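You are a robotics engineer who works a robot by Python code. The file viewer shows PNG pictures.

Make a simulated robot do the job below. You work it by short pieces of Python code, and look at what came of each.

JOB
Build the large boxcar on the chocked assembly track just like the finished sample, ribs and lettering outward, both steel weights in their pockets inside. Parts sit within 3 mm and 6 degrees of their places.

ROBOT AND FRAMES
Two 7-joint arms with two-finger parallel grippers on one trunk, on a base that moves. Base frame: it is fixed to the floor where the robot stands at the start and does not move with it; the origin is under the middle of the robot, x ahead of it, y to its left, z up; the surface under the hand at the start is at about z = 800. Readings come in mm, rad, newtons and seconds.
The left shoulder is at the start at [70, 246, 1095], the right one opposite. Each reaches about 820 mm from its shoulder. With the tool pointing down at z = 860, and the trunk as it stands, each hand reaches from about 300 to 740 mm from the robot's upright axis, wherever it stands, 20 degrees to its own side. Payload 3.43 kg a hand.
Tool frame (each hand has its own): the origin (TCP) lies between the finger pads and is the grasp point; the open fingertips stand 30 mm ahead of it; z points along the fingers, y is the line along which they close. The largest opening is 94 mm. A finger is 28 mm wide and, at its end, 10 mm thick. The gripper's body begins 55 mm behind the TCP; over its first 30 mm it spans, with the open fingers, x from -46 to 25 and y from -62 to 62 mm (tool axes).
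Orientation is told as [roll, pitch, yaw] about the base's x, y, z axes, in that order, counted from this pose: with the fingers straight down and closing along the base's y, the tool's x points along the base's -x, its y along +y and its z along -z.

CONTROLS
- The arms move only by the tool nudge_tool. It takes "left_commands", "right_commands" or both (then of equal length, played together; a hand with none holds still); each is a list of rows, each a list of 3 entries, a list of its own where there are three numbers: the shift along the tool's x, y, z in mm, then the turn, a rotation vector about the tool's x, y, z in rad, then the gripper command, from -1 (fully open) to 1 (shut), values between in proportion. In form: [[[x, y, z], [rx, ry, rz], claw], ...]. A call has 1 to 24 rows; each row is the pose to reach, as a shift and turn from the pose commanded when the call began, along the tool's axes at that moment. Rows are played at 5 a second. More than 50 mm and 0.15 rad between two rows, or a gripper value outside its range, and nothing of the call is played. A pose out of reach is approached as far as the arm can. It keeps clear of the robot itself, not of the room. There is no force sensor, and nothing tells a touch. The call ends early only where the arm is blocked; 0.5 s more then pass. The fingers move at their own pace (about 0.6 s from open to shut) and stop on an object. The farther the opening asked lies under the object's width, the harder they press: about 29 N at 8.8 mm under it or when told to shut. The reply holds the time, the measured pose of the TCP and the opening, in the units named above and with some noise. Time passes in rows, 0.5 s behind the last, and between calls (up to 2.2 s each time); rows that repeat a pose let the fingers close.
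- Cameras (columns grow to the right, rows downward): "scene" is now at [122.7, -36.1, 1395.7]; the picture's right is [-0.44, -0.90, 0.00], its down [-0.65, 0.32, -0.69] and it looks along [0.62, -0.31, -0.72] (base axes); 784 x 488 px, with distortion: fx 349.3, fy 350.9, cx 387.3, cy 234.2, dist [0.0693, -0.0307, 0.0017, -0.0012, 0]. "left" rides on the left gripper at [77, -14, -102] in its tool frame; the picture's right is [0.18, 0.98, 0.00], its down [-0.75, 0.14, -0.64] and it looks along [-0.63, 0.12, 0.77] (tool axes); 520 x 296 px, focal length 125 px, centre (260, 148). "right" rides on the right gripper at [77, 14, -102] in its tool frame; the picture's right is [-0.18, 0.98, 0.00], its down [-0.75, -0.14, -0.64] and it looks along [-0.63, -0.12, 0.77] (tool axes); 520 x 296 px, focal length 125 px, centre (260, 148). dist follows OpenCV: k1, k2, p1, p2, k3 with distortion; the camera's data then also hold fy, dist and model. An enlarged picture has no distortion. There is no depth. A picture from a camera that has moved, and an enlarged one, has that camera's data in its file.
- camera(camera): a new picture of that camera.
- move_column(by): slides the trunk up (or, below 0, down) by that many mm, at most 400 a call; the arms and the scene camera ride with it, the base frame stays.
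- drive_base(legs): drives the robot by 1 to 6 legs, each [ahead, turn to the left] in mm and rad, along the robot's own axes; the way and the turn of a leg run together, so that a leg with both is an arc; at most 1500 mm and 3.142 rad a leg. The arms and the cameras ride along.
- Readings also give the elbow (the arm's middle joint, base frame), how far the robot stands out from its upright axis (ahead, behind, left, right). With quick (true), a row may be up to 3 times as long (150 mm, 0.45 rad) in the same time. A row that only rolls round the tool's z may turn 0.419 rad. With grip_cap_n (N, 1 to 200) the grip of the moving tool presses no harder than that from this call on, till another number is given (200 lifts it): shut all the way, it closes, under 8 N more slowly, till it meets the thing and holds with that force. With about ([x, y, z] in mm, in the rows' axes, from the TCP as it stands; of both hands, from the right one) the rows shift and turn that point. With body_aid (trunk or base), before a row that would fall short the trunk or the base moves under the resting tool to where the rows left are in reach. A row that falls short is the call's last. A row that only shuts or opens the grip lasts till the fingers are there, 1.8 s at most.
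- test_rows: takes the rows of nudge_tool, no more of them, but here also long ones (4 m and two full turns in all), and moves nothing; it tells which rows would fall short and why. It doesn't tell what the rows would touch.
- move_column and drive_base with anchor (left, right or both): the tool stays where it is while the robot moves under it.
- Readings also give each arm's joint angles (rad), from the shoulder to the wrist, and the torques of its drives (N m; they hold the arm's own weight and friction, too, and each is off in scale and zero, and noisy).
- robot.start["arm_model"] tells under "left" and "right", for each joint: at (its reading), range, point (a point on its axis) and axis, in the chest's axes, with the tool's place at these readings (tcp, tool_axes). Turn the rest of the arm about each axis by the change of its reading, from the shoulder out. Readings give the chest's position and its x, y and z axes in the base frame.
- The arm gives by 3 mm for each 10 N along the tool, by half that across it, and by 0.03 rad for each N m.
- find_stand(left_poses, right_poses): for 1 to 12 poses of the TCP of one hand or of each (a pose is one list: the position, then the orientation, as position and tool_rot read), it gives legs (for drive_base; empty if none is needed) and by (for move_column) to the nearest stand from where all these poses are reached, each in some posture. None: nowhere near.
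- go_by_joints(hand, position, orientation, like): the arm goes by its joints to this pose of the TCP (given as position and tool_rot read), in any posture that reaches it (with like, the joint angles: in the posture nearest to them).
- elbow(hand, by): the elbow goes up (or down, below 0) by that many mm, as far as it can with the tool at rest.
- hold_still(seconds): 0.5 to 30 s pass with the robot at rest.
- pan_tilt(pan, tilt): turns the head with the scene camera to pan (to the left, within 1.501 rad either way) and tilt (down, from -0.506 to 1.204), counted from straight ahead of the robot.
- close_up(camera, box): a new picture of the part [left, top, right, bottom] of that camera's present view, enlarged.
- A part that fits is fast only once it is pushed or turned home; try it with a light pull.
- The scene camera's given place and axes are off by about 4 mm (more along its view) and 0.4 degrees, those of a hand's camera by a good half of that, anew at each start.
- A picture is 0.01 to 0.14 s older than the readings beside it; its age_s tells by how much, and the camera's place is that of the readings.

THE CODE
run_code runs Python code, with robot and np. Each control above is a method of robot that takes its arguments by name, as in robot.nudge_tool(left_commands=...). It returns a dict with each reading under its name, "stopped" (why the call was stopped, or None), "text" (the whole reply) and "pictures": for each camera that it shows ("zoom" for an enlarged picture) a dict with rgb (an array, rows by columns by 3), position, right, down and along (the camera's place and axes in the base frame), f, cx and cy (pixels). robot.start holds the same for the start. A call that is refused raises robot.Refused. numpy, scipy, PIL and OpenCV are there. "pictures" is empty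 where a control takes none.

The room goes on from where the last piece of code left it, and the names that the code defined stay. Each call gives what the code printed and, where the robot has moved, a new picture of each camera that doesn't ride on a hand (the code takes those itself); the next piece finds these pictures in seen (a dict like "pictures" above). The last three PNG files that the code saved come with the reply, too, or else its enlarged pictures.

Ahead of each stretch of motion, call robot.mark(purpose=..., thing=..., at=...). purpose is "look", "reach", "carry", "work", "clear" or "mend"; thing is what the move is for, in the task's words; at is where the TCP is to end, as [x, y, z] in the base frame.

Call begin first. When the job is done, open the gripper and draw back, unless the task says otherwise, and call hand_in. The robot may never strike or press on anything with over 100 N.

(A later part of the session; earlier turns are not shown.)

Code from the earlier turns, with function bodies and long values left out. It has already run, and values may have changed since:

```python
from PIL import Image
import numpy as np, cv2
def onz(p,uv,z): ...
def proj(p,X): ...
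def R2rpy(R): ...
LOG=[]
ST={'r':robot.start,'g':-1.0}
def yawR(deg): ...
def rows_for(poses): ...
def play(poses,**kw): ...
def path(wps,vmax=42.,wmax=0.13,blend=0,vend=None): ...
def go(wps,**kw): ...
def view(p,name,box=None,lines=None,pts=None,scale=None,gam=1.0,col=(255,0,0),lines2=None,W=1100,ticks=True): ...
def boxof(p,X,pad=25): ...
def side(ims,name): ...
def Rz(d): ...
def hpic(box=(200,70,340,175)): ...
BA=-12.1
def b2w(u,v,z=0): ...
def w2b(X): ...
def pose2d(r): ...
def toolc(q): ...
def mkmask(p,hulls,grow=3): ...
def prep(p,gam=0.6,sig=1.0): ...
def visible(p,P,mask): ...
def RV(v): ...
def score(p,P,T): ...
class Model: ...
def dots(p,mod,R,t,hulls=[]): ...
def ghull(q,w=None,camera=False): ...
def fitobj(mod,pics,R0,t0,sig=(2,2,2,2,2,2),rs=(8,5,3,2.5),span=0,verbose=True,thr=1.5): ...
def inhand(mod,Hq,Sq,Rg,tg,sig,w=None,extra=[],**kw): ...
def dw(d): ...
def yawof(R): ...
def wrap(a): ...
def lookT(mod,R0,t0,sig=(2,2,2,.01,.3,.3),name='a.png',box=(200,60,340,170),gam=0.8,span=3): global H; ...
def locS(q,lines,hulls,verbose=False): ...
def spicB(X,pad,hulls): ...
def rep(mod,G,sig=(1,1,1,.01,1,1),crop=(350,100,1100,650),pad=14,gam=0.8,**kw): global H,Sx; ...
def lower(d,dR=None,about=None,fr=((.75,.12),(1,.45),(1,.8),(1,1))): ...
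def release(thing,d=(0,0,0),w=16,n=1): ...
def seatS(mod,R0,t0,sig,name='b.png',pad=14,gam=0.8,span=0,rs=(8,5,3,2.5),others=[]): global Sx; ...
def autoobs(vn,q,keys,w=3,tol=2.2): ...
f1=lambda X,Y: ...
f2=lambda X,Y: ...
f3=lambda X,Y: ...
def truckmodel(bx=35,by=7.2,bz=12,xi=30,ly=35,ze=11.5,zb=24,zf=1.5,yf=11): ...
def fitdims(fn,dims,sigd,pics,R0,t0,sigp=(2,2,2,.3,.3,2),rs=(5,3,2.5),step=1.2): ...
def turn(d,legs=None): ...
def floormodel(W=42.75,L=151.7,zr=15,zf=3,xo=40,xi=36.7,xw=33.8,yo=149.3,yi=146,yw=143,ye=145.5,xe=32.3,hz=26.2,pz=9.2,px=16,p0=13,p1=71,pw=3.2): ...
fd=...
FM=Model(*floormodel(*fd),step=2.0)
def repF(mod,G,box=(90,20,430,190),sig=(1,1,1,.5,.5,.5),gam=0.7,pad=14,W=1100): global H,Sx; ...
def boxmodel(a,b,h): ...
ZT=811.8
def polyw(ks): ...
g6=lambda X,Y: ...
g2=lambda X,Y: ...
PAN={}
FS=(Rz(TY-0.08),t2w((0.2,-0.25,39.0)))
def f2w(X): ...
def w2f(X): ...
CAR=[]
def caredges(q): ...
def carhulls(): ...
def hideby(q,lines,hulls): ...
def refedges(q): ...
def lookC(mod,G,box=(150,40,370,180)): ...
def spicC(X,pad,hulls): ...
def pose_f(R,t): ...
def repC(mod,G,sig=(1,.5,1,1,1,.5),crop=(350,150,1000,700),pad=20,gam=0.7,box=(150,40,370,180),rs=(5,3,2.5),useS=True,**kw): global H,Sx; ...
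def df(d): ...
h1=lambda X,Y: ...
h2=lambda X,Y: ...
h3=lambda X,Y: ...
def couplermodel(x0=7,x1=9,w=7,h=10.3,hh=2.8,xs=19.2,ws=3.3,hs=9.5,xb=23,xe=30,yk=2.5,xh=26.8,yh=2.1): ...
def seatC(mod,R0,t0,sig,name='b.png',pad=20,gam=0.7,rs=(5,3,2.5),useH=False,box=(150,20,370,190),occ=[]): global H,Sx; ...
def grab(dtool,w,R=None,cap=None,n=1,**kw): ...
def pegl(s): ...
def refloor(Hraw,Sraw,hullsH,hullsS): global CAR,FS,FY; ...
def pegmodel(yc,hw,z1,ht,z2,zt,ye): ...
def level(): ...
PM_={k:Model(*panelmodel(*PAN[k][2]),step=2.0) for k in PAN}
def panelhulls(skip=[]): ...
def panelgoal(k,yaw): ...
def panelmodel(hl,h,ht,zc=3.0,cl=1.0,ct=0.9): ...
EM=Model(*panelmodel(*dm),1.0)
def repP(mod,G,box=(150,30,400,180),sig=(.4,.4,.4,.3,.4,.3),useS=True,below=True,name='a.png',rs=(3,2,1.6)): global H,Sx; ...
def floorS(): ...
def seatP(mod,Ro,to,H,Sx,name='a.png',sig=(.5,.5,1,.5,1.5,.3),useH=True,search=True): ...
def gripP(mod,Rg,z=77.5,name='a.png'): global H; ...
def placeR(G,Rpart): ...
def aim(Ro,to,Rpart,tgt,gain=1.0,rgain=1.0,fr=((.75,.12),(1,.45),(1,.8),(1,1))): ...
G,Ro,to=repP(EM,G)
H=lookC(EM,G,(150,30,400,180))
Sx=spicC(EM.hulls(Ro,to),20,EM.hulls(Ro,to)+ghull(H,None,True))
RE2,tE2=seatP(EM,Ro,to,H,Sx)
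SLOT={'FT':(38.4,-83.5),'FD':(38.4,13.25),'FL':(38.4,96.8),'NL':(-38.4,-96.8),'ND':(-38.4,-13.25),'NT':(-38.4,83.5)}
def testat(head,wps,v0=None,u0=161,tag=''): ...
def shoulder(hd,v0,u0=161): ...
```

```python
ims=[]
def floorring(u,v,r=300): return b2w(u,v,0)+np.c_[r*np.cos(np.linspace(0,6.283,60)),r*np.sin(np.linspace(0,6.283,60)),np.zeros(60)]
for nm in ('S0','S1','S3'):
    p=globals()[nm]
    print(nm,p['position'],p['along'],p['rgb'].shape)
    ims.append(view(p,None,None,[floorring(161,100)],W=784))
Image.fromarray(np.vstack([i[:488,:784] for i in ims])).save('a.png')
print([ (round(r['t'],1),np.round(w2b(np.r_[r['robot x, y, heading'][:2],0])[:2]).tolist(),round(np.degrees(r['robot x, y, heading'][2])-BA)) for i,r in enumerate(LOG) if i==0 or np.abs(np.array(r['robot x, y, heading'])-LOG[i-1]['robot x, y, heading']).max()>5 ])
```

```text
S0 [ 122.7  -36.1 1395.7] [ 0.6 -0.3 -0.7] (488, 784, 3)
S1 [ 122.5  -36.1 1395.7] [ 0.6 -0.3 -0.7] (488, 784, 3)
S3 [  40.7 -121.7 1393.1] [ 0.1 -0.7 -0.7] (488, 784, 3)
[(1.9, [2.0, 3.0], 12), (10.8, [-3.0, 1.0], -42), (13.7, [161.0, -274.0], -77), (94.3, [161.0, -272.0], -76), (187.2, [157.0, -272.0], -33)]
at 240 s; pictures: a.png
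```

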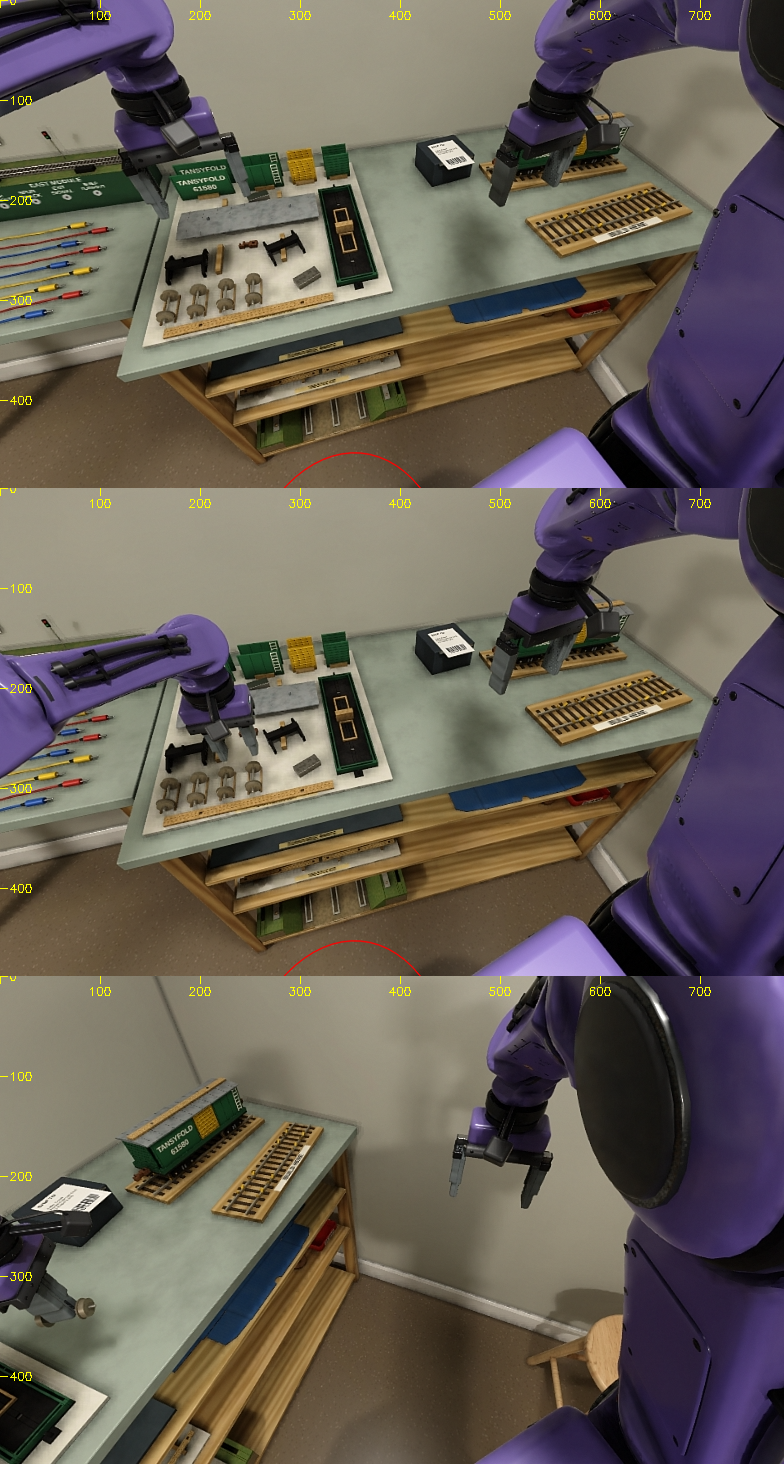

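```python
SH=np.array([70,246.])
def legs_to(v1,head=-90,u1=161):
    """one or two legs along the bench to (about u1, v1), ending at the heading"""
    c,h=pose2d(ST['r']); u0,v0=w2b(np.r_[c,0])[:2]; h0=h-BA; D=v0-v1      # ahead is -v
    if abs(D)<1: return []
    dh=head-h0
    if abs(dh)>3: s=np.sign(D)*min(abs(D),60); return [[s,np.radians(dh)]]+([[D-s,0]] if abs(D-s)>1 else [])
    return [[D,np.radians(dh)]]
def predict(legs):
    c,h=pose2d(ST['r']); c=np.r_[c,0].astype(float)
    for s,a in legs:
        a=np.degrees(a); k=1 if abs(a)<1e-3 else np.sin(np.radians(a)/2)/(np.radians(a)/2)
        c=c+Rz(h+a/2)@[s*k,0,0]; h+=a
    return c,h
def arcpath(a,b,ya,yb,zc,rmid,fs):
    """points between a and b (robot frame) on an arc round the shoulder"""
    pa,pb=a[:2]-SH,b[:2]-SH; A,B=np.arctan2(pa[1],pa[0]),np.arctan2(pb[1],pb[0]); ra,rb=np.hypot(*pa),np.hypot(*pb); out=[]
    for f in fs:
        r_=ra+(rb-ra)*f; r_-=max(0,(ra+rb)/2-rmid)*np.sin(np.pi*f)**0.7; an=A+(B-A)*f
        out.append((np.r_[SH+r_*np.array([np.cos(an),np.sin(an)]),zc(f) if callable(zc) else zc],ya+(yb-ya)*f))
    return out
def trip(p2,R2,dyaw,zc,rise,drop,legs=[],rmid=440,split=0.5,g=None,slow=3,test=False,fs=(.25,.5,.75),wmax=0.135):
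    """rise, swing round the shoulder (the base drives on the way if it must), sink to p2. dyaw: rough world turn of the tool"""
    c,h=pose2d(ST['r']); c=np.r_[c,0]; c2,h2=predict(legs); p2=np.array(p2,float)
    a=Rz(-h)@(ST['cp']-c); b=Rz(-h2)@(p2-c2); y0=yawof(ST['cR']); dy=dyaw+wrap(yawof(R2)-y0-dyaw)
    pts=arcpath(a,b,y0-h,y0+dy-h2,zc,rmid,fs)
    w=[(ST['cp']+[0,0,rise],None,None)] if rise else []
    W=lambda P,c,h:[(Rz(h)@p+c,yawR(y+h),g) for p,y in P]
    n=sum(f<=split for f in fs) if legs else 0
    if test:
        allp=w+W(pts,c,h)+[(Rz(h)@(b+[0,0,z_])+c,Rz(h-h2)@R2,g) for z_ in (drop,0)]
        print('way',[w2b(x[0]).round().tolist() for x in w+W(pts[:n],c,h)+(W(pts[n-1:],c2,h2) if n else W(pts,c,h))],'->',w2b(p2).round(),'legs',np.round(legs,2).tolist())
        print(robot.test_rows(left_commands=rows_for([(p,ST['cR'] if R is None else R,ST['g']) for p,R,_ in allp]))['text'][:400]); return
    if legs:
        go(w+W(pts[:n],c,h),blend=0.8,wmax=wmax); turn(0,legs); w=[]
        c2,h2=pose2d(ST['r']); c2=np.r_[c2,0]
    ps=path(w+W(pts[n:],c2,h2)+[(p2+[0,0,drop],R2,g),(p2+[0,0,slow],R2,g)],blend=0.6,vmax=42,wmax=wmax)
    ps+=[(p2+[0,0,slow*0.35],R2,ps[-1][2]),(p2,R2,ps[-1][2])]
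    print('rows',len(ps))
    if len(ps)>24:   # split where the hand is high and free
        k=len(ps)-24 if len(ps)-24>=len(ps)//2 else len(ps)//2
        play(ps[:k]); return play(ps[k:])
    return play(ps)
pg,Rg=panelgoal('T1',BA+90); lg=legs_to(70)
trip(pg,Rg,90,1010,58,62,lg,test=True)
```

```text
way [[614.0, -830.0, 996.0], [757.0, -621.0, 1010.0], [837.0, -429.0, 1010.0], [797.0, -195.0, 1010.0], [868.0, -0.0, 1010.0]] -> [907. 249. 890.] legs [[-60.0, -0.17], [-284.43, 0.0]]
every row is in reach
at 240 s; pictures: scene
```

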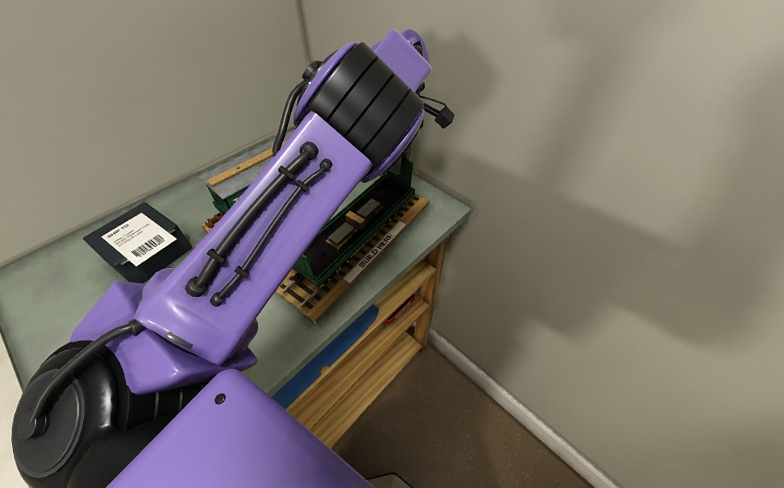

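```python
robot.mark(purpose='reach',thing='lettered side panel',at=pg.tolist())
r=trip(pg,Rg,90,1010,58,62,lg)
Rl,gl=lookT(PM_['T1'],*PAN['T1'][:2],sig=(3,3,1,.2,1,.4),box=(150,0,390,200))
```

```text
t 243.8 stop None pos [730.3, -594.2, 1008.2] rot [0.06, -0.06, 40.91] w 20.0 base [102.3, -300.1, -1.617] chest [100.0, -302.1, 1095.7]
  q [2.51, 0.187, -1.306, 1.723, 1.002, -1.349, 1.155] tq [7.84, -9.05, -5.85, -5.19, -0.04, -0.28, -0.06] elb [418.0, -555.1, 1314.4]
t 246.6 stop None pos [738.6, -357.0, 1008.8] rot [-0.06, -0.17, 31.57] w 20.0 base [166.1, 37.6, -1.775] chest [164.3, 32.6, 1095.3]
  q [2.512, 0.182, -1.306, 1.728, 1.002, -1.346, 1.155] tq [7.88, -9.61, -5.97, -5.21, -0.05, -0.31, -0.03] elb [438.9, -267.2, 1315.0]
  bench u,v [153.8  66.3] heading -89.68
  reading - aim [ 1.4  0.5 -1.2]
rows 17
t 250.2 stop None pos [938.7, 57.1, 888.0] rot [-0.06, 0.11, 78.15] w 20.0 base [166.1, 37.6, -1.775] chest [165.2, 35.9, 1095.0]
  q [2.532, 1.391, -2.244, 1.091, 1.815, -1.674, 1.131] tq [-6.77, -15.57, -8.02, -0.78, -0.05, -0.12, -0.13] elb [674.4, -145.7, 1129.7]
  fit [0.04, 1.69, -0.55, 0.18, 0.13, 0.03] sd [0.26, 0.25, 0.91, 0.17, 0.22, 0.09] [(96, 167, 0.49)]
part in tool [0.46, -0.55, 76.64] yaw off 0.04 tool vs aim [ 0.2  2.4 -1.9] [-0.07, 0.15, 78.07]
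at 250 s; pictures: scene, a.png
```

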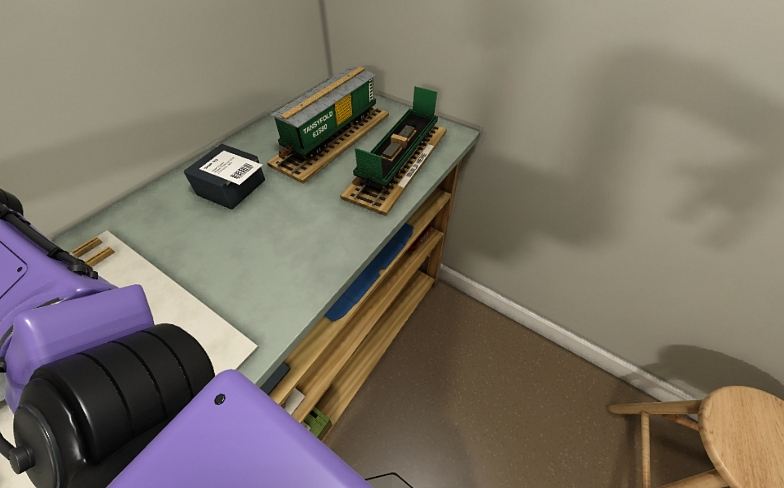

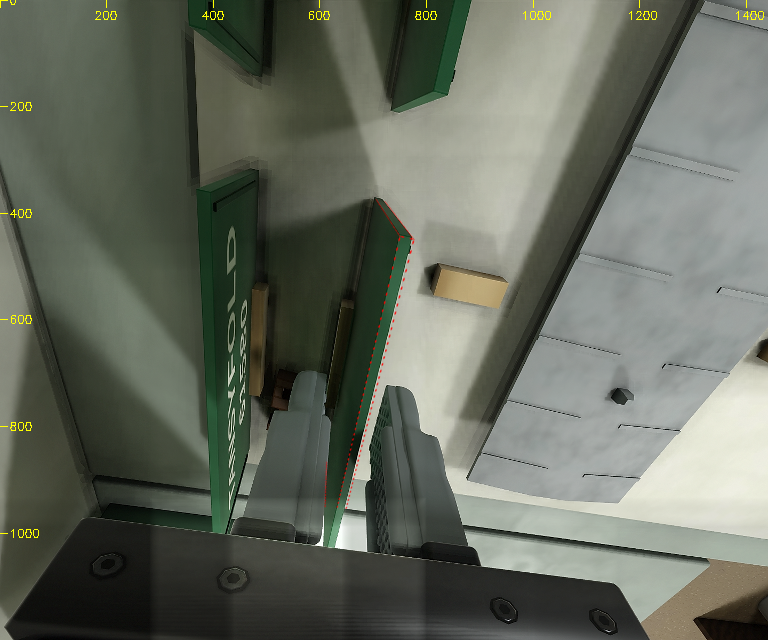

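```python
Hc=hpic((200,90,290,165)); Hc['w']=ST['r']['left_gripper_width']
view(Hc,'a.png',gam=0.55,W=1000)
view(H,'b.png',(330,400,900,1050),gam=0.55,W=900)
print(H['rgb'].shape)
```

```text
(1200, 1440, 3)
at 250 s; pictures: a.png, b.png
```

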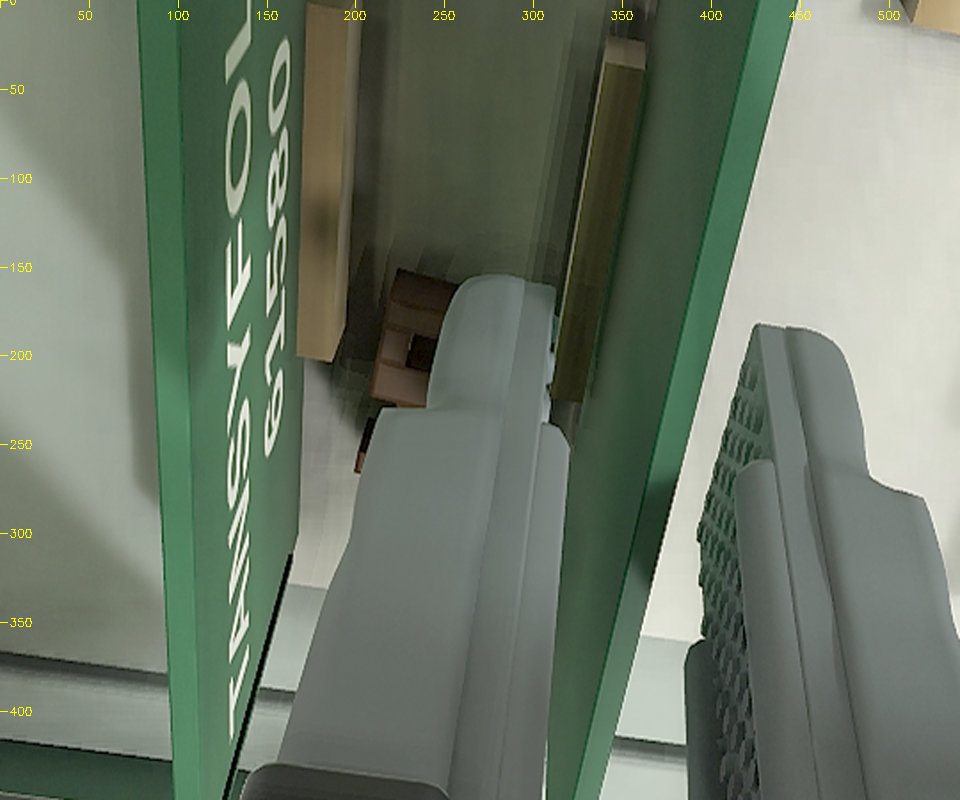

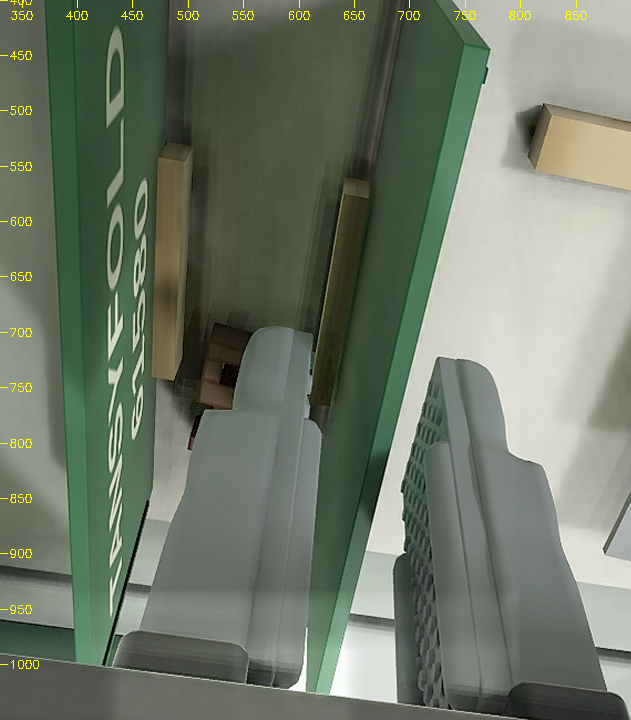

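```python
TMm=Model(*panelmodel(61.75,76.3,1.55,2.5,1,1)); LMm=Model(*panelmodel(48.75,76.3,1.55,2.5,1,1)); DMm=Model(*panelmodel(31.8,76.3,1.55,2.5,1,1))
best=[]
prep(H); Rp0,tp0=PAN['T1'][:2]
v=TMm.vis(H,Rp0,tp0); P,T=TMm.P[v],TMm.T[v]; v=visible(H,P@Rp0.T+tp0,mkmask(H,ghull(H),3)); P,T=P[v],T[v]
def lookP(mod,R0,t0,name='a.png',box=(150,0,390,200),new=True):
    """panel in its stand, seen from the hand"""
    global H
    if new: H=hpic(box); H['w']=ST['r']['left_gripper_width']
    prep(H); v=mod.vis(H,R0,t0); P,T=mod.P[v],mod.T[v]; v=visible(H,P@R0.T+t0,mkmask(H,ghull(H),8)); P,T=P[v],T[v]
    b=max((score(H,P@(R0@RV([0,a,yw])).T+t0+R0@[x,y,0],T@R0.T),x,y,a,yw) for x in np.arange(-4,4.1,.5) for y in np.arange(-3,3.1,1) for a in (-1,0,1,2) for yw in (-1,0,1))
    _,x,y,a,yw=b; print('search',np.round(b[1:],1))
    R,t=fitobj(mod,[(H,ghull(H))],R0@RV([0,a,yw]),t0+R0@[x,y,0],sig=(1,1.5,1.5,.3,1,.7),rs=(4,3,2))
    g=H['R'].T@(t-H['t']); top=H['R'].T@(t+R@[0,0,76]-H['t'])
    print('foot in tool',np.round(g,2).tolist(),'top',top.round(2).tolist(),'yaw off',round(wrap(np.degrees(np.arctan2(*(H['R'].T@R[:,1])[[1,0]]))+90)%180-90,2),'tool vs aim',H['t']-ST['cp'])
    view(H,name,None,dots(H,mod,R,t,ghull(H)),W=900,gam=0.7); return R,t,g
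Rl,tl,gl=lookP(TMm,Rp0,tp0,new=False)
```

```text
search [0.5 1.  0.  0. ]
  fit [0.03, 0.5, -4.53, -0.0, -0.49, 0.0] sd [0.09, 0.11, 0.88, 0.09, 0.08, 0.05] [(286, 394, 0.39)]
foot in tool [0.64, -1.17, 80.6] top [0.83, 1.93, 4.67] yaw off 0.04 tool vs aim [ 0.2  2.4 -1.9]
at 250 s; pictures: a.png
```

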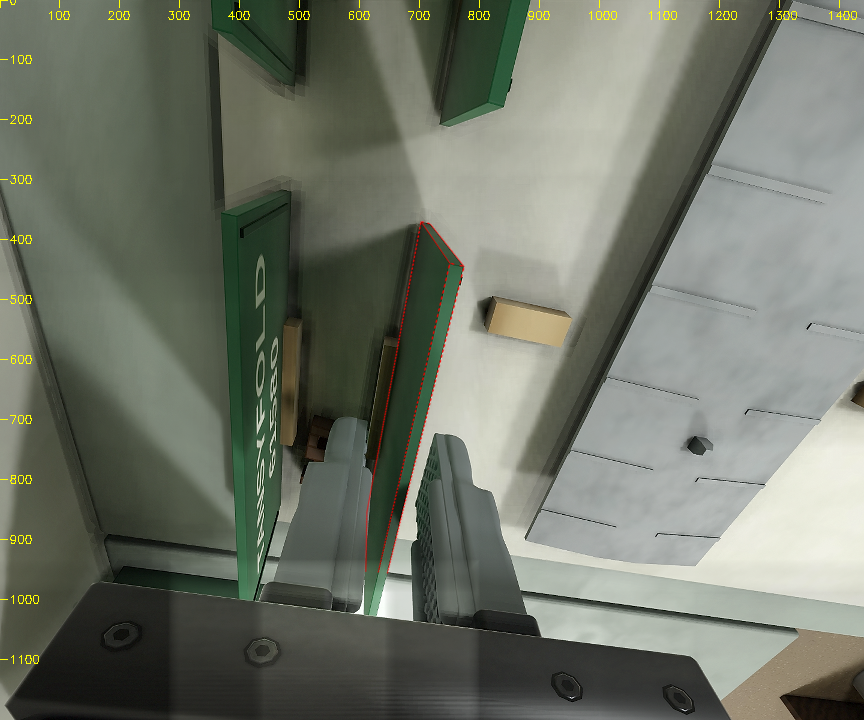

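```python
r=grab((0,-0.8,0),14,R=Rg)
def gripP(mod,Rg,z=77.5,x=0,name='a.png',box=(150,0,390,200),sz=0.7):
    global H
    H=hpic(box); H['w']=ST['r']['left_gripper_width']
    Gp=(Rg.T@Rz(BA),np.array([x,0,z]))
    G=inhand(mod,H,None,*Gp,sig=(.5,1.5,sz,.3,.6,.5),rs=(5,3,2))
    Ro,to=H['R']@G[0],H['t']+H['R']@G[1]
    view(H,name,(300,200,1000,1100),dots(H,mod,Ro,to,ghull(H)),W=1000,gam=0.6); return G
G=gripP(TMm,Rg,77,0.5); HK1=H
lg=legs_to(-200)
Rpart=FS[0]@Rz(180); Rg2=placeR(G,Rpart); print(np.degrees(R2rpy(Rg2)))
pg2=f2w([*SLOT['FT'],21])-Rg2@G[1]
trip(pg2,Rg2,-173,1060,100,85,lg,test=True)
```

```text
t 251.0 stop None pos [938.9, 57.1, 888.9] rot [-0.17, 0.11, 78.21] w 2.0 base [166.1, 37.6, -1.775] chest [164.9, 35.9, 1095.0]
  q [2.532, 1.391, -2.244, 1.089, 1.815, -1.672, 1.133] tq [-5.95, -14.54, -7.98, -1.1, -0.01, -0.48, -0.02] elb [674.4, -145.7, 1129.7]
  fit [0.4, -0.52, -0.43, 0.03, -0.45, -0.23] sd [0.13, 0.12, 0.68, 0.1, 0.06, 0.15] [(182, 237, 0.39)]
  in hand [1.02, -0.4, 77.43] [0.03, -0.45, -0.23]
[  0.5  -0.1 -95.2]
way [[907.0, 249.0, 990.0], [868.0, 32.0, 1060.0], [817.0, -139.0, 1060.0], [817.0, -413.0, 1060.0], [747.0, -574.0, 1060.0]] -> [ 644. -762.  955.] legs [[269.67, -0.01]]
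every row is in reach
at 251 s; pictures: scene, a.png
```

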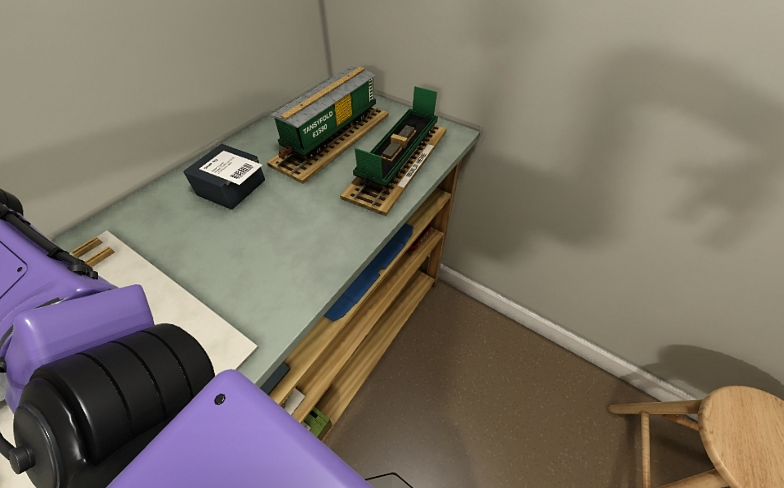

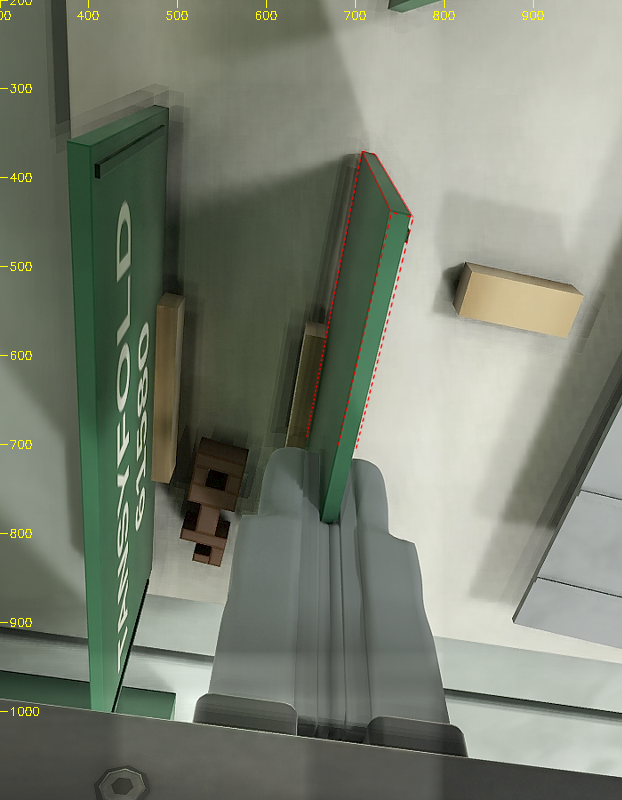

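```python
for z in (77,79,81):
    Gp=(Rg.T@Rz(BA),np.array([0.5,0,z]))
    G=inhand(TMm,H,None,*Gp,sig=(.5,1.5,2,.3,.6,.5),rs=(6,4,3,2))
Ro,to=H['R']@G[0],H['t']+H['R']@G[1]
view(H,'a.png',(560,330,860,830),dots(H,TMm,Ro,to,ghull(H)),W=1100,gam=0.6)
print(H['t'],ST['r']['left_position'])
RK2,tK2=Rz(BA+90),onz(H,(540,738),ZT+9); tK2[2]=ZT; print(w2b(tK2))
```

```text
fit [0.2, -0.23, -4.35, 0.0, -0.5, -0.29] sd [0.16, 0.14, 1.48, 0.12, 0.1, 0.15] [(200, 237, 0.34)]
  in hand [0.73, -0.2, 81.35] [0.0, -0.5, -0.29]
  fit [0.07, -0.14, -3.74, -0.06, -0.57, -0.24] sd [0.16, 0.13, 1.45, 0.11, 0.09, 0.15] [(207, 238, 0.32)]
  in hand [0.64, -0.07, 82.74] [-0.06, -0.57, -0.24]
  fit [-0.04, -0.06, -3.04, -0.12, -0.64, -0.19] sd [0.16, 0.13, 1.42, 0.11, 0.09, 0.14] [(217, 241, 0.27)]
  in hand [0.56, 0.04, 84.04] [-0.12, -0.64, -0.19]
[940.7  55.3 889.2] [938.9, 57.1, 888.9]
[934.8 271.9 811.8]
at 251 s; pictures: a.png
```

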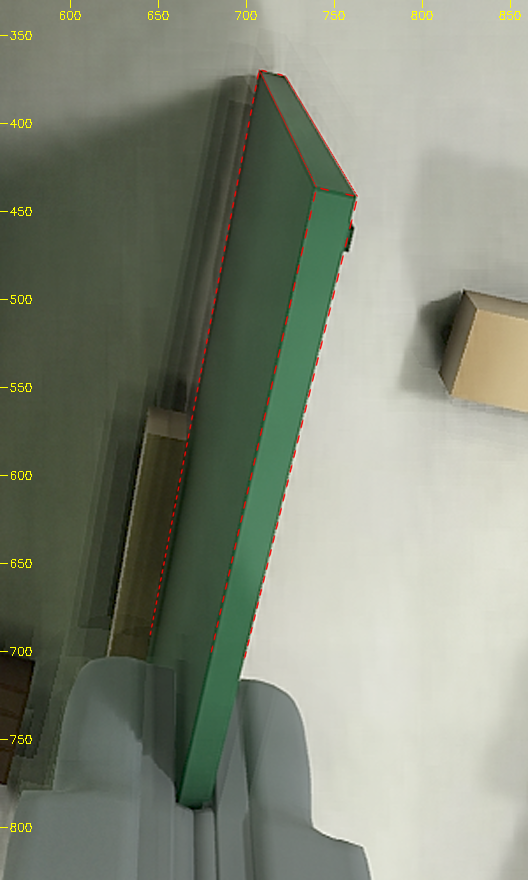

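```python
G=inhand(TMm,H,None,Rg.T@Rz(BA),(0.5,0,78.4),sig=(.5,1.5,.1,.2,.3,.5),rs=(5,3,2))
G=(Rg.T@Rz(BA),np.array([G[1][0],0.1,78.4]))
Rg2=placeR(G,Rpart); pg2=f2w([*SLOT['FT'],21.5])-Rg2@G[1]
robot.mark(purpose='carry',thing='lettered side panel',at=pg2.tolist())
r=trip(pg2,Rg2,-173,1060,100,85,lg)
G,Ro,to=repP(TMm,G,box=(150,0,400,200))
```

```text
fit [0.35, -0.44, -0.01, 0.0, -0.46, -0.26] sd [0.13, 0.1, 0.1, 0.09, 0.06, 0.16] [(186, 238, 0.37)]
  in hand [0.94, -0.35, 78.41] [0.0, -0.46, -0.26]
t 254.7 stop None pos [769.1, -305.6, 1060.8] rot [0.11, 0.0, -8.37] w 1.8 base [166.1, 37.6, -1.775] chest [165.1, 35.8, 1093.5]
  q [1.977, 0.25, -1.813, 1.665, 1.847, -2.042, 0.33] tq [9.2, -5.45, -8.91, -2.19, 0.01, -0.23, -0.03] elb [439.8, -346.5, 1209.8]
t 256.7 stop None pos [711.7, -568.3, 1060.9] rot [0.06, 0.11, -8.59] w 1.8 base [111.0, -225.5, -1.786] chest [110.5, -226.2, 1094.4]
  q [1.979, 0.25, -1.815, 1.665, 1.847, -2.042, 0.332] tq [9.02, -5.33, -9.02, -1.91, 0.13, -0.22, -0.11] elb [381.0, -612.1, 1210.5]
  bench u,v [ 155.5 -198. ] heading -89.96
  reading - aim [-1.7  4.4  0.9]
rows 18
t 260.8 stop None pos [469.5, -881.5, 955.4] rot [0.17, -0.17, -95.4] w 1.8 base [111.0, -225.4, -1.786] chest [109.5, -226.5, 1094.0]
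  q [1.702, -0.176, -1.525, 1.173, 2.079, -1.948, -0.244] tq [17.55, -1.92, -8.9, 0.28, -0.02, -0.14, -0.08] elb [255.0, -623.1, 1133.0]
  fit [-1.09, 2.64, 0.17, -0.01, -0.33, -0.03] sd [0.19, 0.25, 0.11, 0.08, 0.05, 0.03] [(677, 714, 0.12)]
tool [37.9, -85.9, 98.59] tilt [0.29, -0.01, -89.97] reading off [-0.5  2.6  0.2] vs aim [-0.4 -1.5 -1.3]
  fit [-0.04, -0.07, -0.01, 0.02, -0.04, -0.09] sd [0.08, 0.1, 0.26, 0.1, 0.06, 0.1] [(203, 239, 0.18), (131, 432, 0.3)]
PART [38.42, -84.91, 20.18] [0.03, 0.25, 179.94] in hand [1.01, 0.14, 78.41]
at 261 s; pictures: scene, a.png
```

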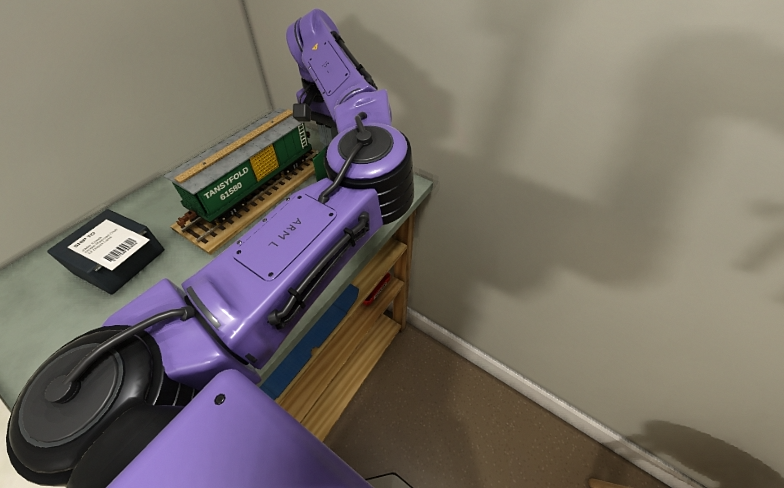

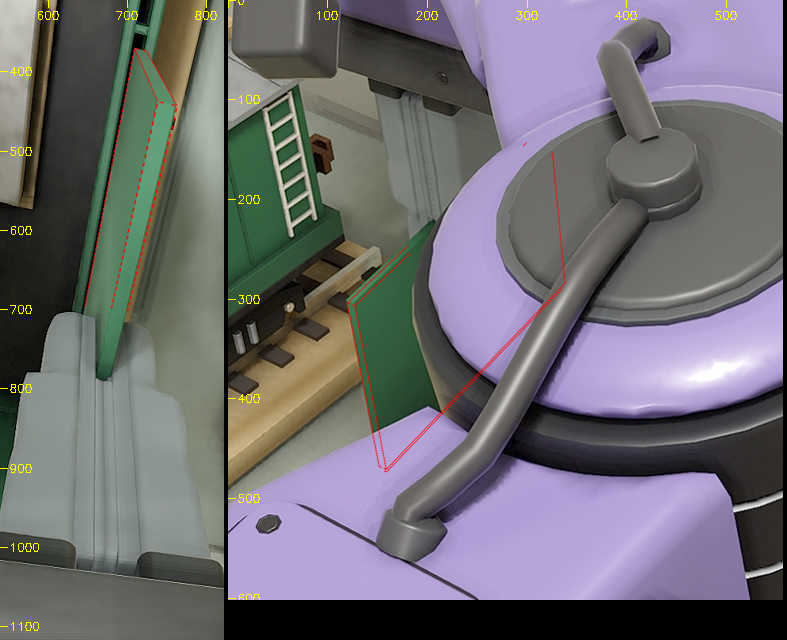

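```python
def repH(mod,G,box=(150,0,400,200),sig=(.4,.6,.15,.2,.4,.3),name='a.png',rs=(3,2,1.6),zb=(640,280,800,470)):
    global H
    H=lookC(mod,G,box); Ro,to=H['R']@G[0],H['t']+H['R']@G[1]
    zc=15.3-w2f(to)[2]; keep=mod.P[:,2]>zc
    m2=Model(mod.lines,mod.solids); m2.P,m2.T=mod.P[keep],mod.T[keep]
    Ro,to=fitobj(m2,[(H,ghull(H))],Ro,to,sig=sig,rs=rs); G=(H['R'].T@Ro,H['R'].T@(to-H['t']))
    hl=np.abs(mod.P[:,1]).max()
    print('PART',*pose_f(Ro,to),'in hand',G[1].round(2).tolist(),'ends',[w2f(to+Ro@[0,s*hl,0]).round(2).tolist() for s in (-1,1)])
    ne=max((to+Ro@[0,s*hl,0] for s in (-1,1)),key=lambda p:w2f(p)[1]); u,v=proj(H,np.array([ne]))[0]
    hl_=mod.hulls(Ro,to)+ghull(H)
    side([view(H,None,boxof(H,mod.hulls(Ro,to),80),dots(H,m2,Ro,to,ghull(H)),W=1000,gam=0.6),view(H,None,(u-55,v-70,u+55,v+50),dots(H,m2,Ro,to,ghull(H)),W=1000,gam=0.5,lines2=dots(H,FM,*FS,hl_))],name)
    return G,Ro,to
G,Ro,to=repH(TMm,G)
```

```text
fit [-1.07, 2.62, 0.16, -0.0, -0.33, -0.03] sd [0.2, 0.28, 0.13, 0.09, 0.06, 0.03] [(644, 677, 0.13)]
tool [37.91, -85.9, 98.57] tilt [0.28, -0.01, -89.97] reading off [-0.5  2.6  0.2] vs aim [-0.4 -1.5 -1.3]
  fit [-0.0, 0.01, -0.0, -0.02, -0.01, 0.01] sd [0.07, 0.1, 0.15, 0.1, 0.05, 0.1] [(205, 239, 0.11)]
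PART [38.43, -84.92, 20.16] [0.01, 0.23, 179.95] in hand [1.0, 0.14, 78.41] ends [[38.48, -23.17, 20.15], [38.37, -146.67, 20.17]]
at 261 s; pictures: a.png
```

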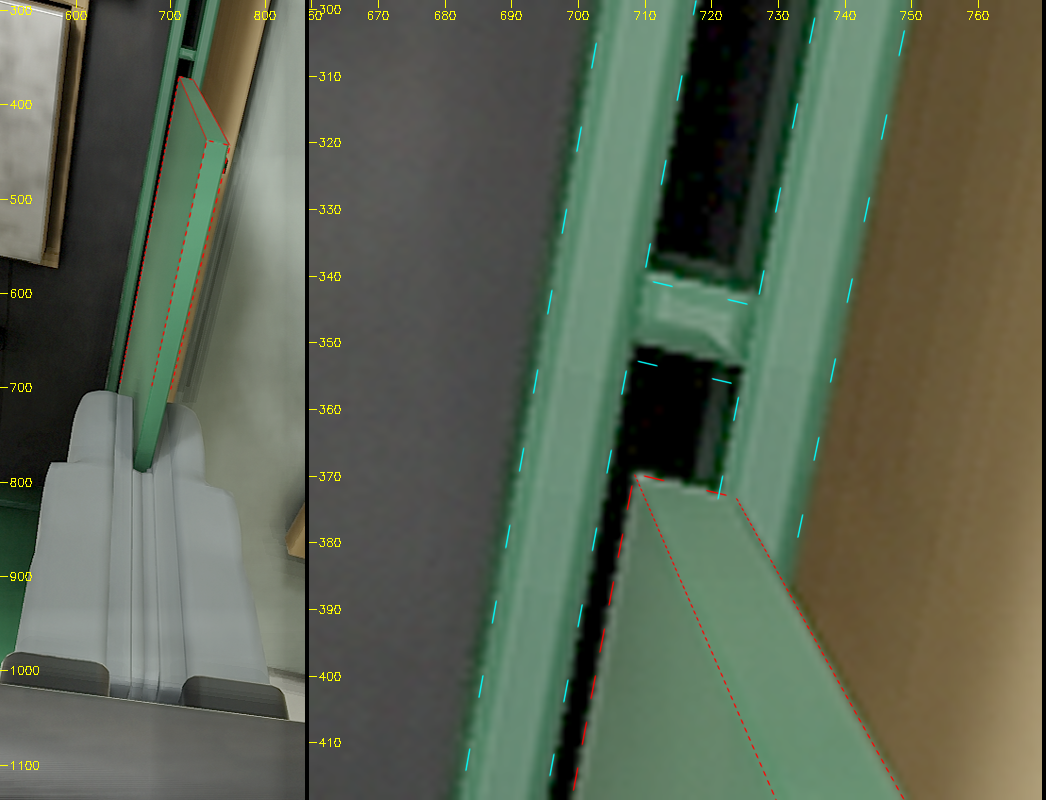

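```python
r=aim(Ro,to,Rpart,[38.4,-83.15,16],0.85,0.7)
G,Ro,to=repH(TMm,G)
```

```text
t 261.8 stop None pos [471.1, -881.0, 950.6] rot [0.17, -0.06, -95.4] w 1.8 base [111.0, -225.4, -1.786] chest [109.5, -226.6, 1094.0]
  q [1.696, -0.18, -1.524, 1.183, 2.077, -1.939, -0.255] tq [17.5, -1.89, -8.95, 0.54, 0.05, -0.14, -0.12] elb [253.6, -623.0, 1127.5]
  fit [-1.65, 2.15, 0.88, -0.09, -0.34, 0.02] sd [0.2, 0.26, 0.13, 0.08, 0.06, 0.03] [(610, 649, 0.13)]
tool [38.52, -84.43, 94.52] tilt [0.28, 0.03, -89.98] reading off [-1.1  2.   0.9] vs aim [ 0.  -1.5 -1.2]
  fit [0.02, -0.01, -0.0, -0.01, -0.02, -0.01] sd [0.07, 0.1, 0.15, 0.1, 0.05, 0.11] [(203, 239, 0.11)]
PART [39.02, -83.38, 16.1] [-0.04, 0.21, 179.93] in hand [1.0, 0.11, 78.42] ends [[39.1, -21.63, 16.15], [38.94, -145.13, 16.06]]
at 262 s; pictures: scene, a.png
```

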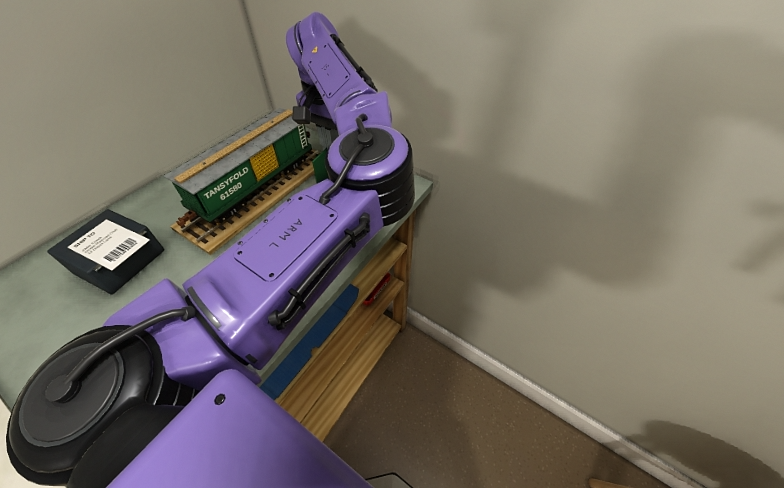

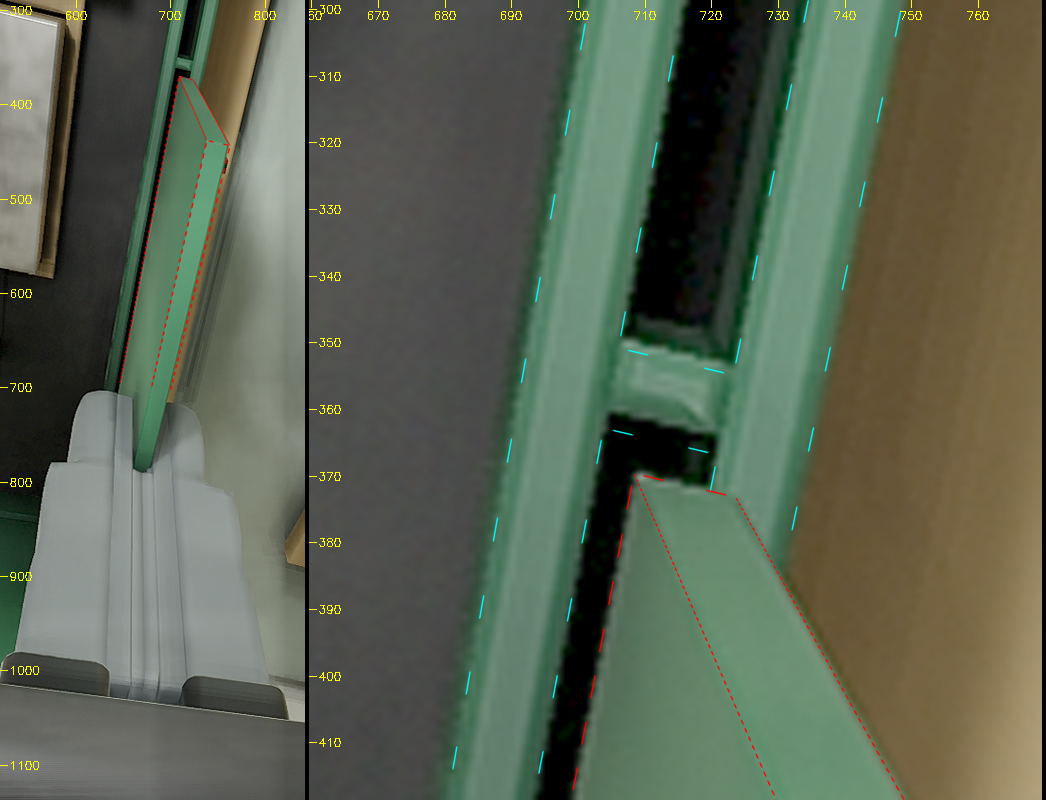

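```python
r=aim(Ro,to,Rpart,[38.35,-83.15,11.3],1.0,0.0,fr=((1,.12),(1,.45),(1,.8),(1,1)))
G,Ro,to=repH(TMm,G)
```

```text
t 262.8 stop None pos [470.8, -879.9, 945.7] rot [0.17, -0.06, -95.4] w 1.8 base [111.0, -225.4, -1.786] chest [109.5, -226.6, 1094.0]
  q [1.689, -0.185, -1.52, 1.189, 2.077, -1.93, -0.26] tq [17.43, -1.22, -8.82, 0.02, -0.04, -0.14, -0.02] elb [254.6, -622.2, 1131.5]
  fit [0.07, 2.1, -0.08, -0.02, -0.27, 0.12] sd [0.18, 0.21, 0.1, 0.07, 0.05, 0.02] [(669, 711, 0.14)]
tool [37.65, -84.04, 90.52] tilt [0.32, -0.0, -89.95] reading off [ 0.5  2.1 -0.1] vs aim [-0.2 -1.3 -0.4]
  fit [-0.08, 0.0, -0.0, 0.0, 0.02, 0.06] sd [0.24, 0.21, 0.15, 0.15, 0.15, 0.19] [(132, 178, 0.16)]
PART [38.29, -83.04, 12.11] [-0.0, 0.28, -179.98] in hand [1.0, 0.2, 78.42] ends [[38.28, -21.29, 12.11], [38.31, -144.79, 12.11]]
at 263 s; pictures: scene, a.png
```

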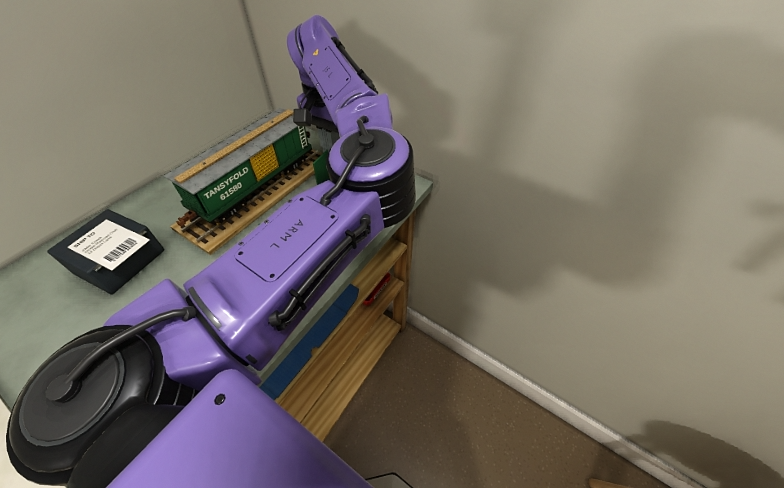

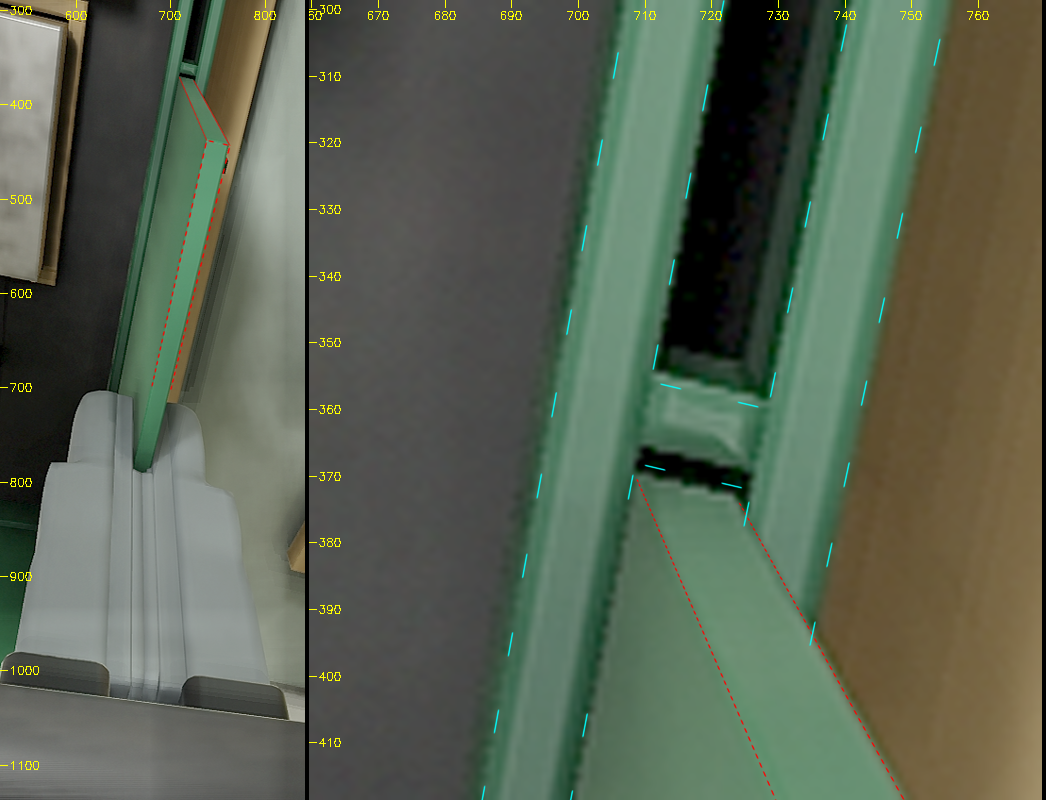

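```python
robot.mark(purpose='work',thing='lettered side panel',at=(ST['cp']+[0,0,-9.3]).tolist())
r=lower(df([0.0,-0.1,-9.3]),fr=((.5,.3),(1,.65),(1,.9),(1,1)))
G,Ro,to=repH(TMm,G)
```

```text
t 263.8 stop None pos [470.5, -880.2, 937.9] rot [0.17, -0.06, -95.4] w 1.8 base [111.0, -225.4, -1.786] chest [109.5, -226.4, 1094.0]
  q [1.676, -0.185, -1.513, 1.19, 2.075, -1.909, -0.271] tq [17.85, -1.06, -8.72, 0.04, 0.0, -0.23, -0.07] elb [251.9, -623.9, 1122.2]
  fit [-1.81, 2.24, 0.46, -0.07, -0.23, 0.07] sd [0.16, 0.2, 0.09, 0.07, 0.05, 0.02] [(631, 666, 0.12)]
tool [37.91, -84.26, 81.35] tilt [0.27, 0.03, -89.94] reading off [-1.4  2.1  0.5] vs aim [ 0.1 -1.5 -0.3]
  fit [-0.1, -0.04, 0.0, -0.04, 0.04, 0.05] sd [0.24, 0.22, 0.15, 0.16, 0.15, 0.18] [(124, 165, 0.21)]
PART [38.57, -83.18, 2.93] [-0.08, 0.27, -179.91] in hand [1.04, 0.29, 78.42] ends [[38.48, -21.43, 3.02], [38.67, -144.93, 2.85]]
at 264 s; pictures: scene, a.png
```

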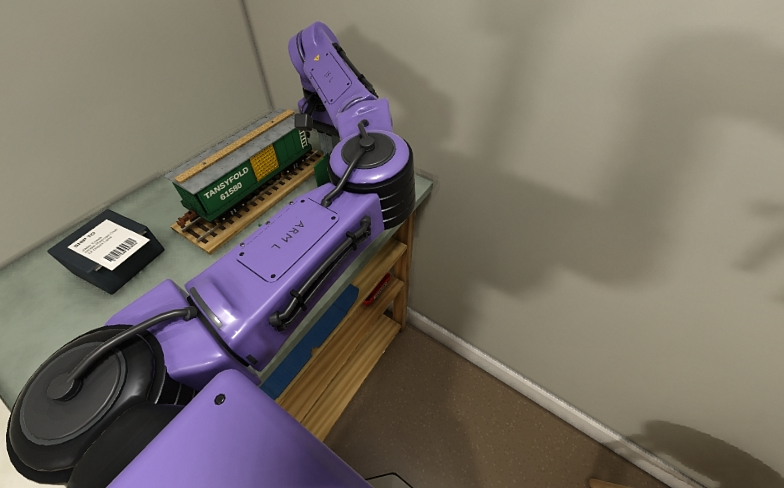

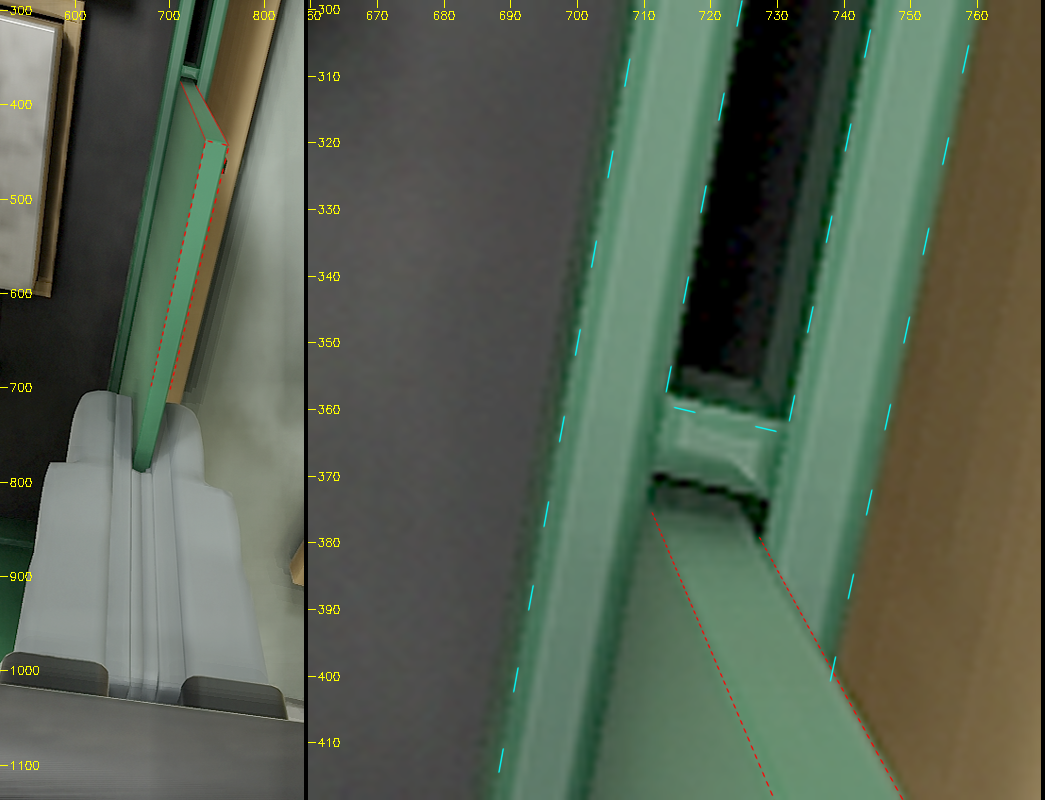

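```python
r=release('lettered side panel',w=20)
def seatH(mod,G,Ro,to,name='a.png',box=(150,0,400,200)):
    global H
    H=lookC(mod,G,box); prep(H)
    zc=15.3-w2f(to)[2]+1; keep=mod.P[:,2]>zc
    m2=Model(mod.lines,mod.solids); m2.P,m2.T=mod.P[keep],mod.T[keep]; mk=mkmask(H,ghull(H),3); best=[]
    for a in np.arange(-6,6.1,0.25):
        R_=Ro@RV([0,a,0]); t_=to+Ro@[0,0,8]-R_@[0,0,8]
        v=m2.vis(H,R_,t_); P,T=m2.P[v],m2.T[v]; v=visible(H,P@R_.T+t_,mk); P,T=P[v],T[v]
        best.append((score(H,P@R_.T+t_,T@R_.T),a))
    a=max(best)[1]; R_=Ro@RV([0,a,0]); to=to+Ro@[0,0,8]-R_@[0,0,8]; Ro=R_
    Ro,to=fitobj(m2,[(H,ghull(H))],Ro,to,sig=(.3,.5,.3,.2,1,.2),rs=(3,2,1.6)); print('SEAT',*pose_f(Ro,to),'top',w2f(to+Ro@[0,0,76]).round(2).tolist())
    view(H,name,boxof(H,mod.hulls(Ro,to),150),dots(H,m2,Ro,to,ghull(H)),W=1000,gam=0.6); return Ro,to
RFT,tFT=seatH(TMm,G,Ro,to)
pg,Rg=panelgoal('D1',BA+90)
trip(pg,Rg,173,1005,55,62,[],test=True)
```

```text
t 264.3 stop None pos [470.5, -880.5, 937.5] rot [0.17, -0.06, -95.4] w 19.9 base [111.0, -225.4, -1.786] chest [109.5, -226.6, 1094.0]
  q [1.676, -0.183, -1.513, 1.189, 2.075, -1.909, -0.269] tq [17.51, -1.44, -8.9, 0.53, 0.06, -0.18, -0.1] elb [250.8, -625.3, 1124.3]
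  fit [-1.74, 2.24, 0.41, -0.05, -0.23, 0.07] sd [0.18, 0.22, 0.12, 0.07, 0.06, 0.03] [(598, 681, 0.14)]
tool [37.9, -84.56, 81.04] tilt [0.27, 0.09, -89.93] reading off [-1.3  2.2  0.4] vs aim [ 0.1 -1.7 -0.6]
  fit [-0.02, -0.14, -0.0, -0.06, 0.13, -0.17] sd [0.17, 0.15, 0.29, 0.12, 0.15, 0.06] [(214, 252, 0.22)]
SEAT [38.18, -83.04, 2.94] [-0.13, -2.6, 179.92] top [41.62, -83.22, 78.86]
way [[644.0, -760.0, 993.0], [750.0, -567.0, 1005.0], [821.0, -400.0, 1005.0], [873.0, -221.0, 1005.0]] -> [907.  12. 890.] legs []
every row is in reach
at 264 s; pictures: scene, a.png
```

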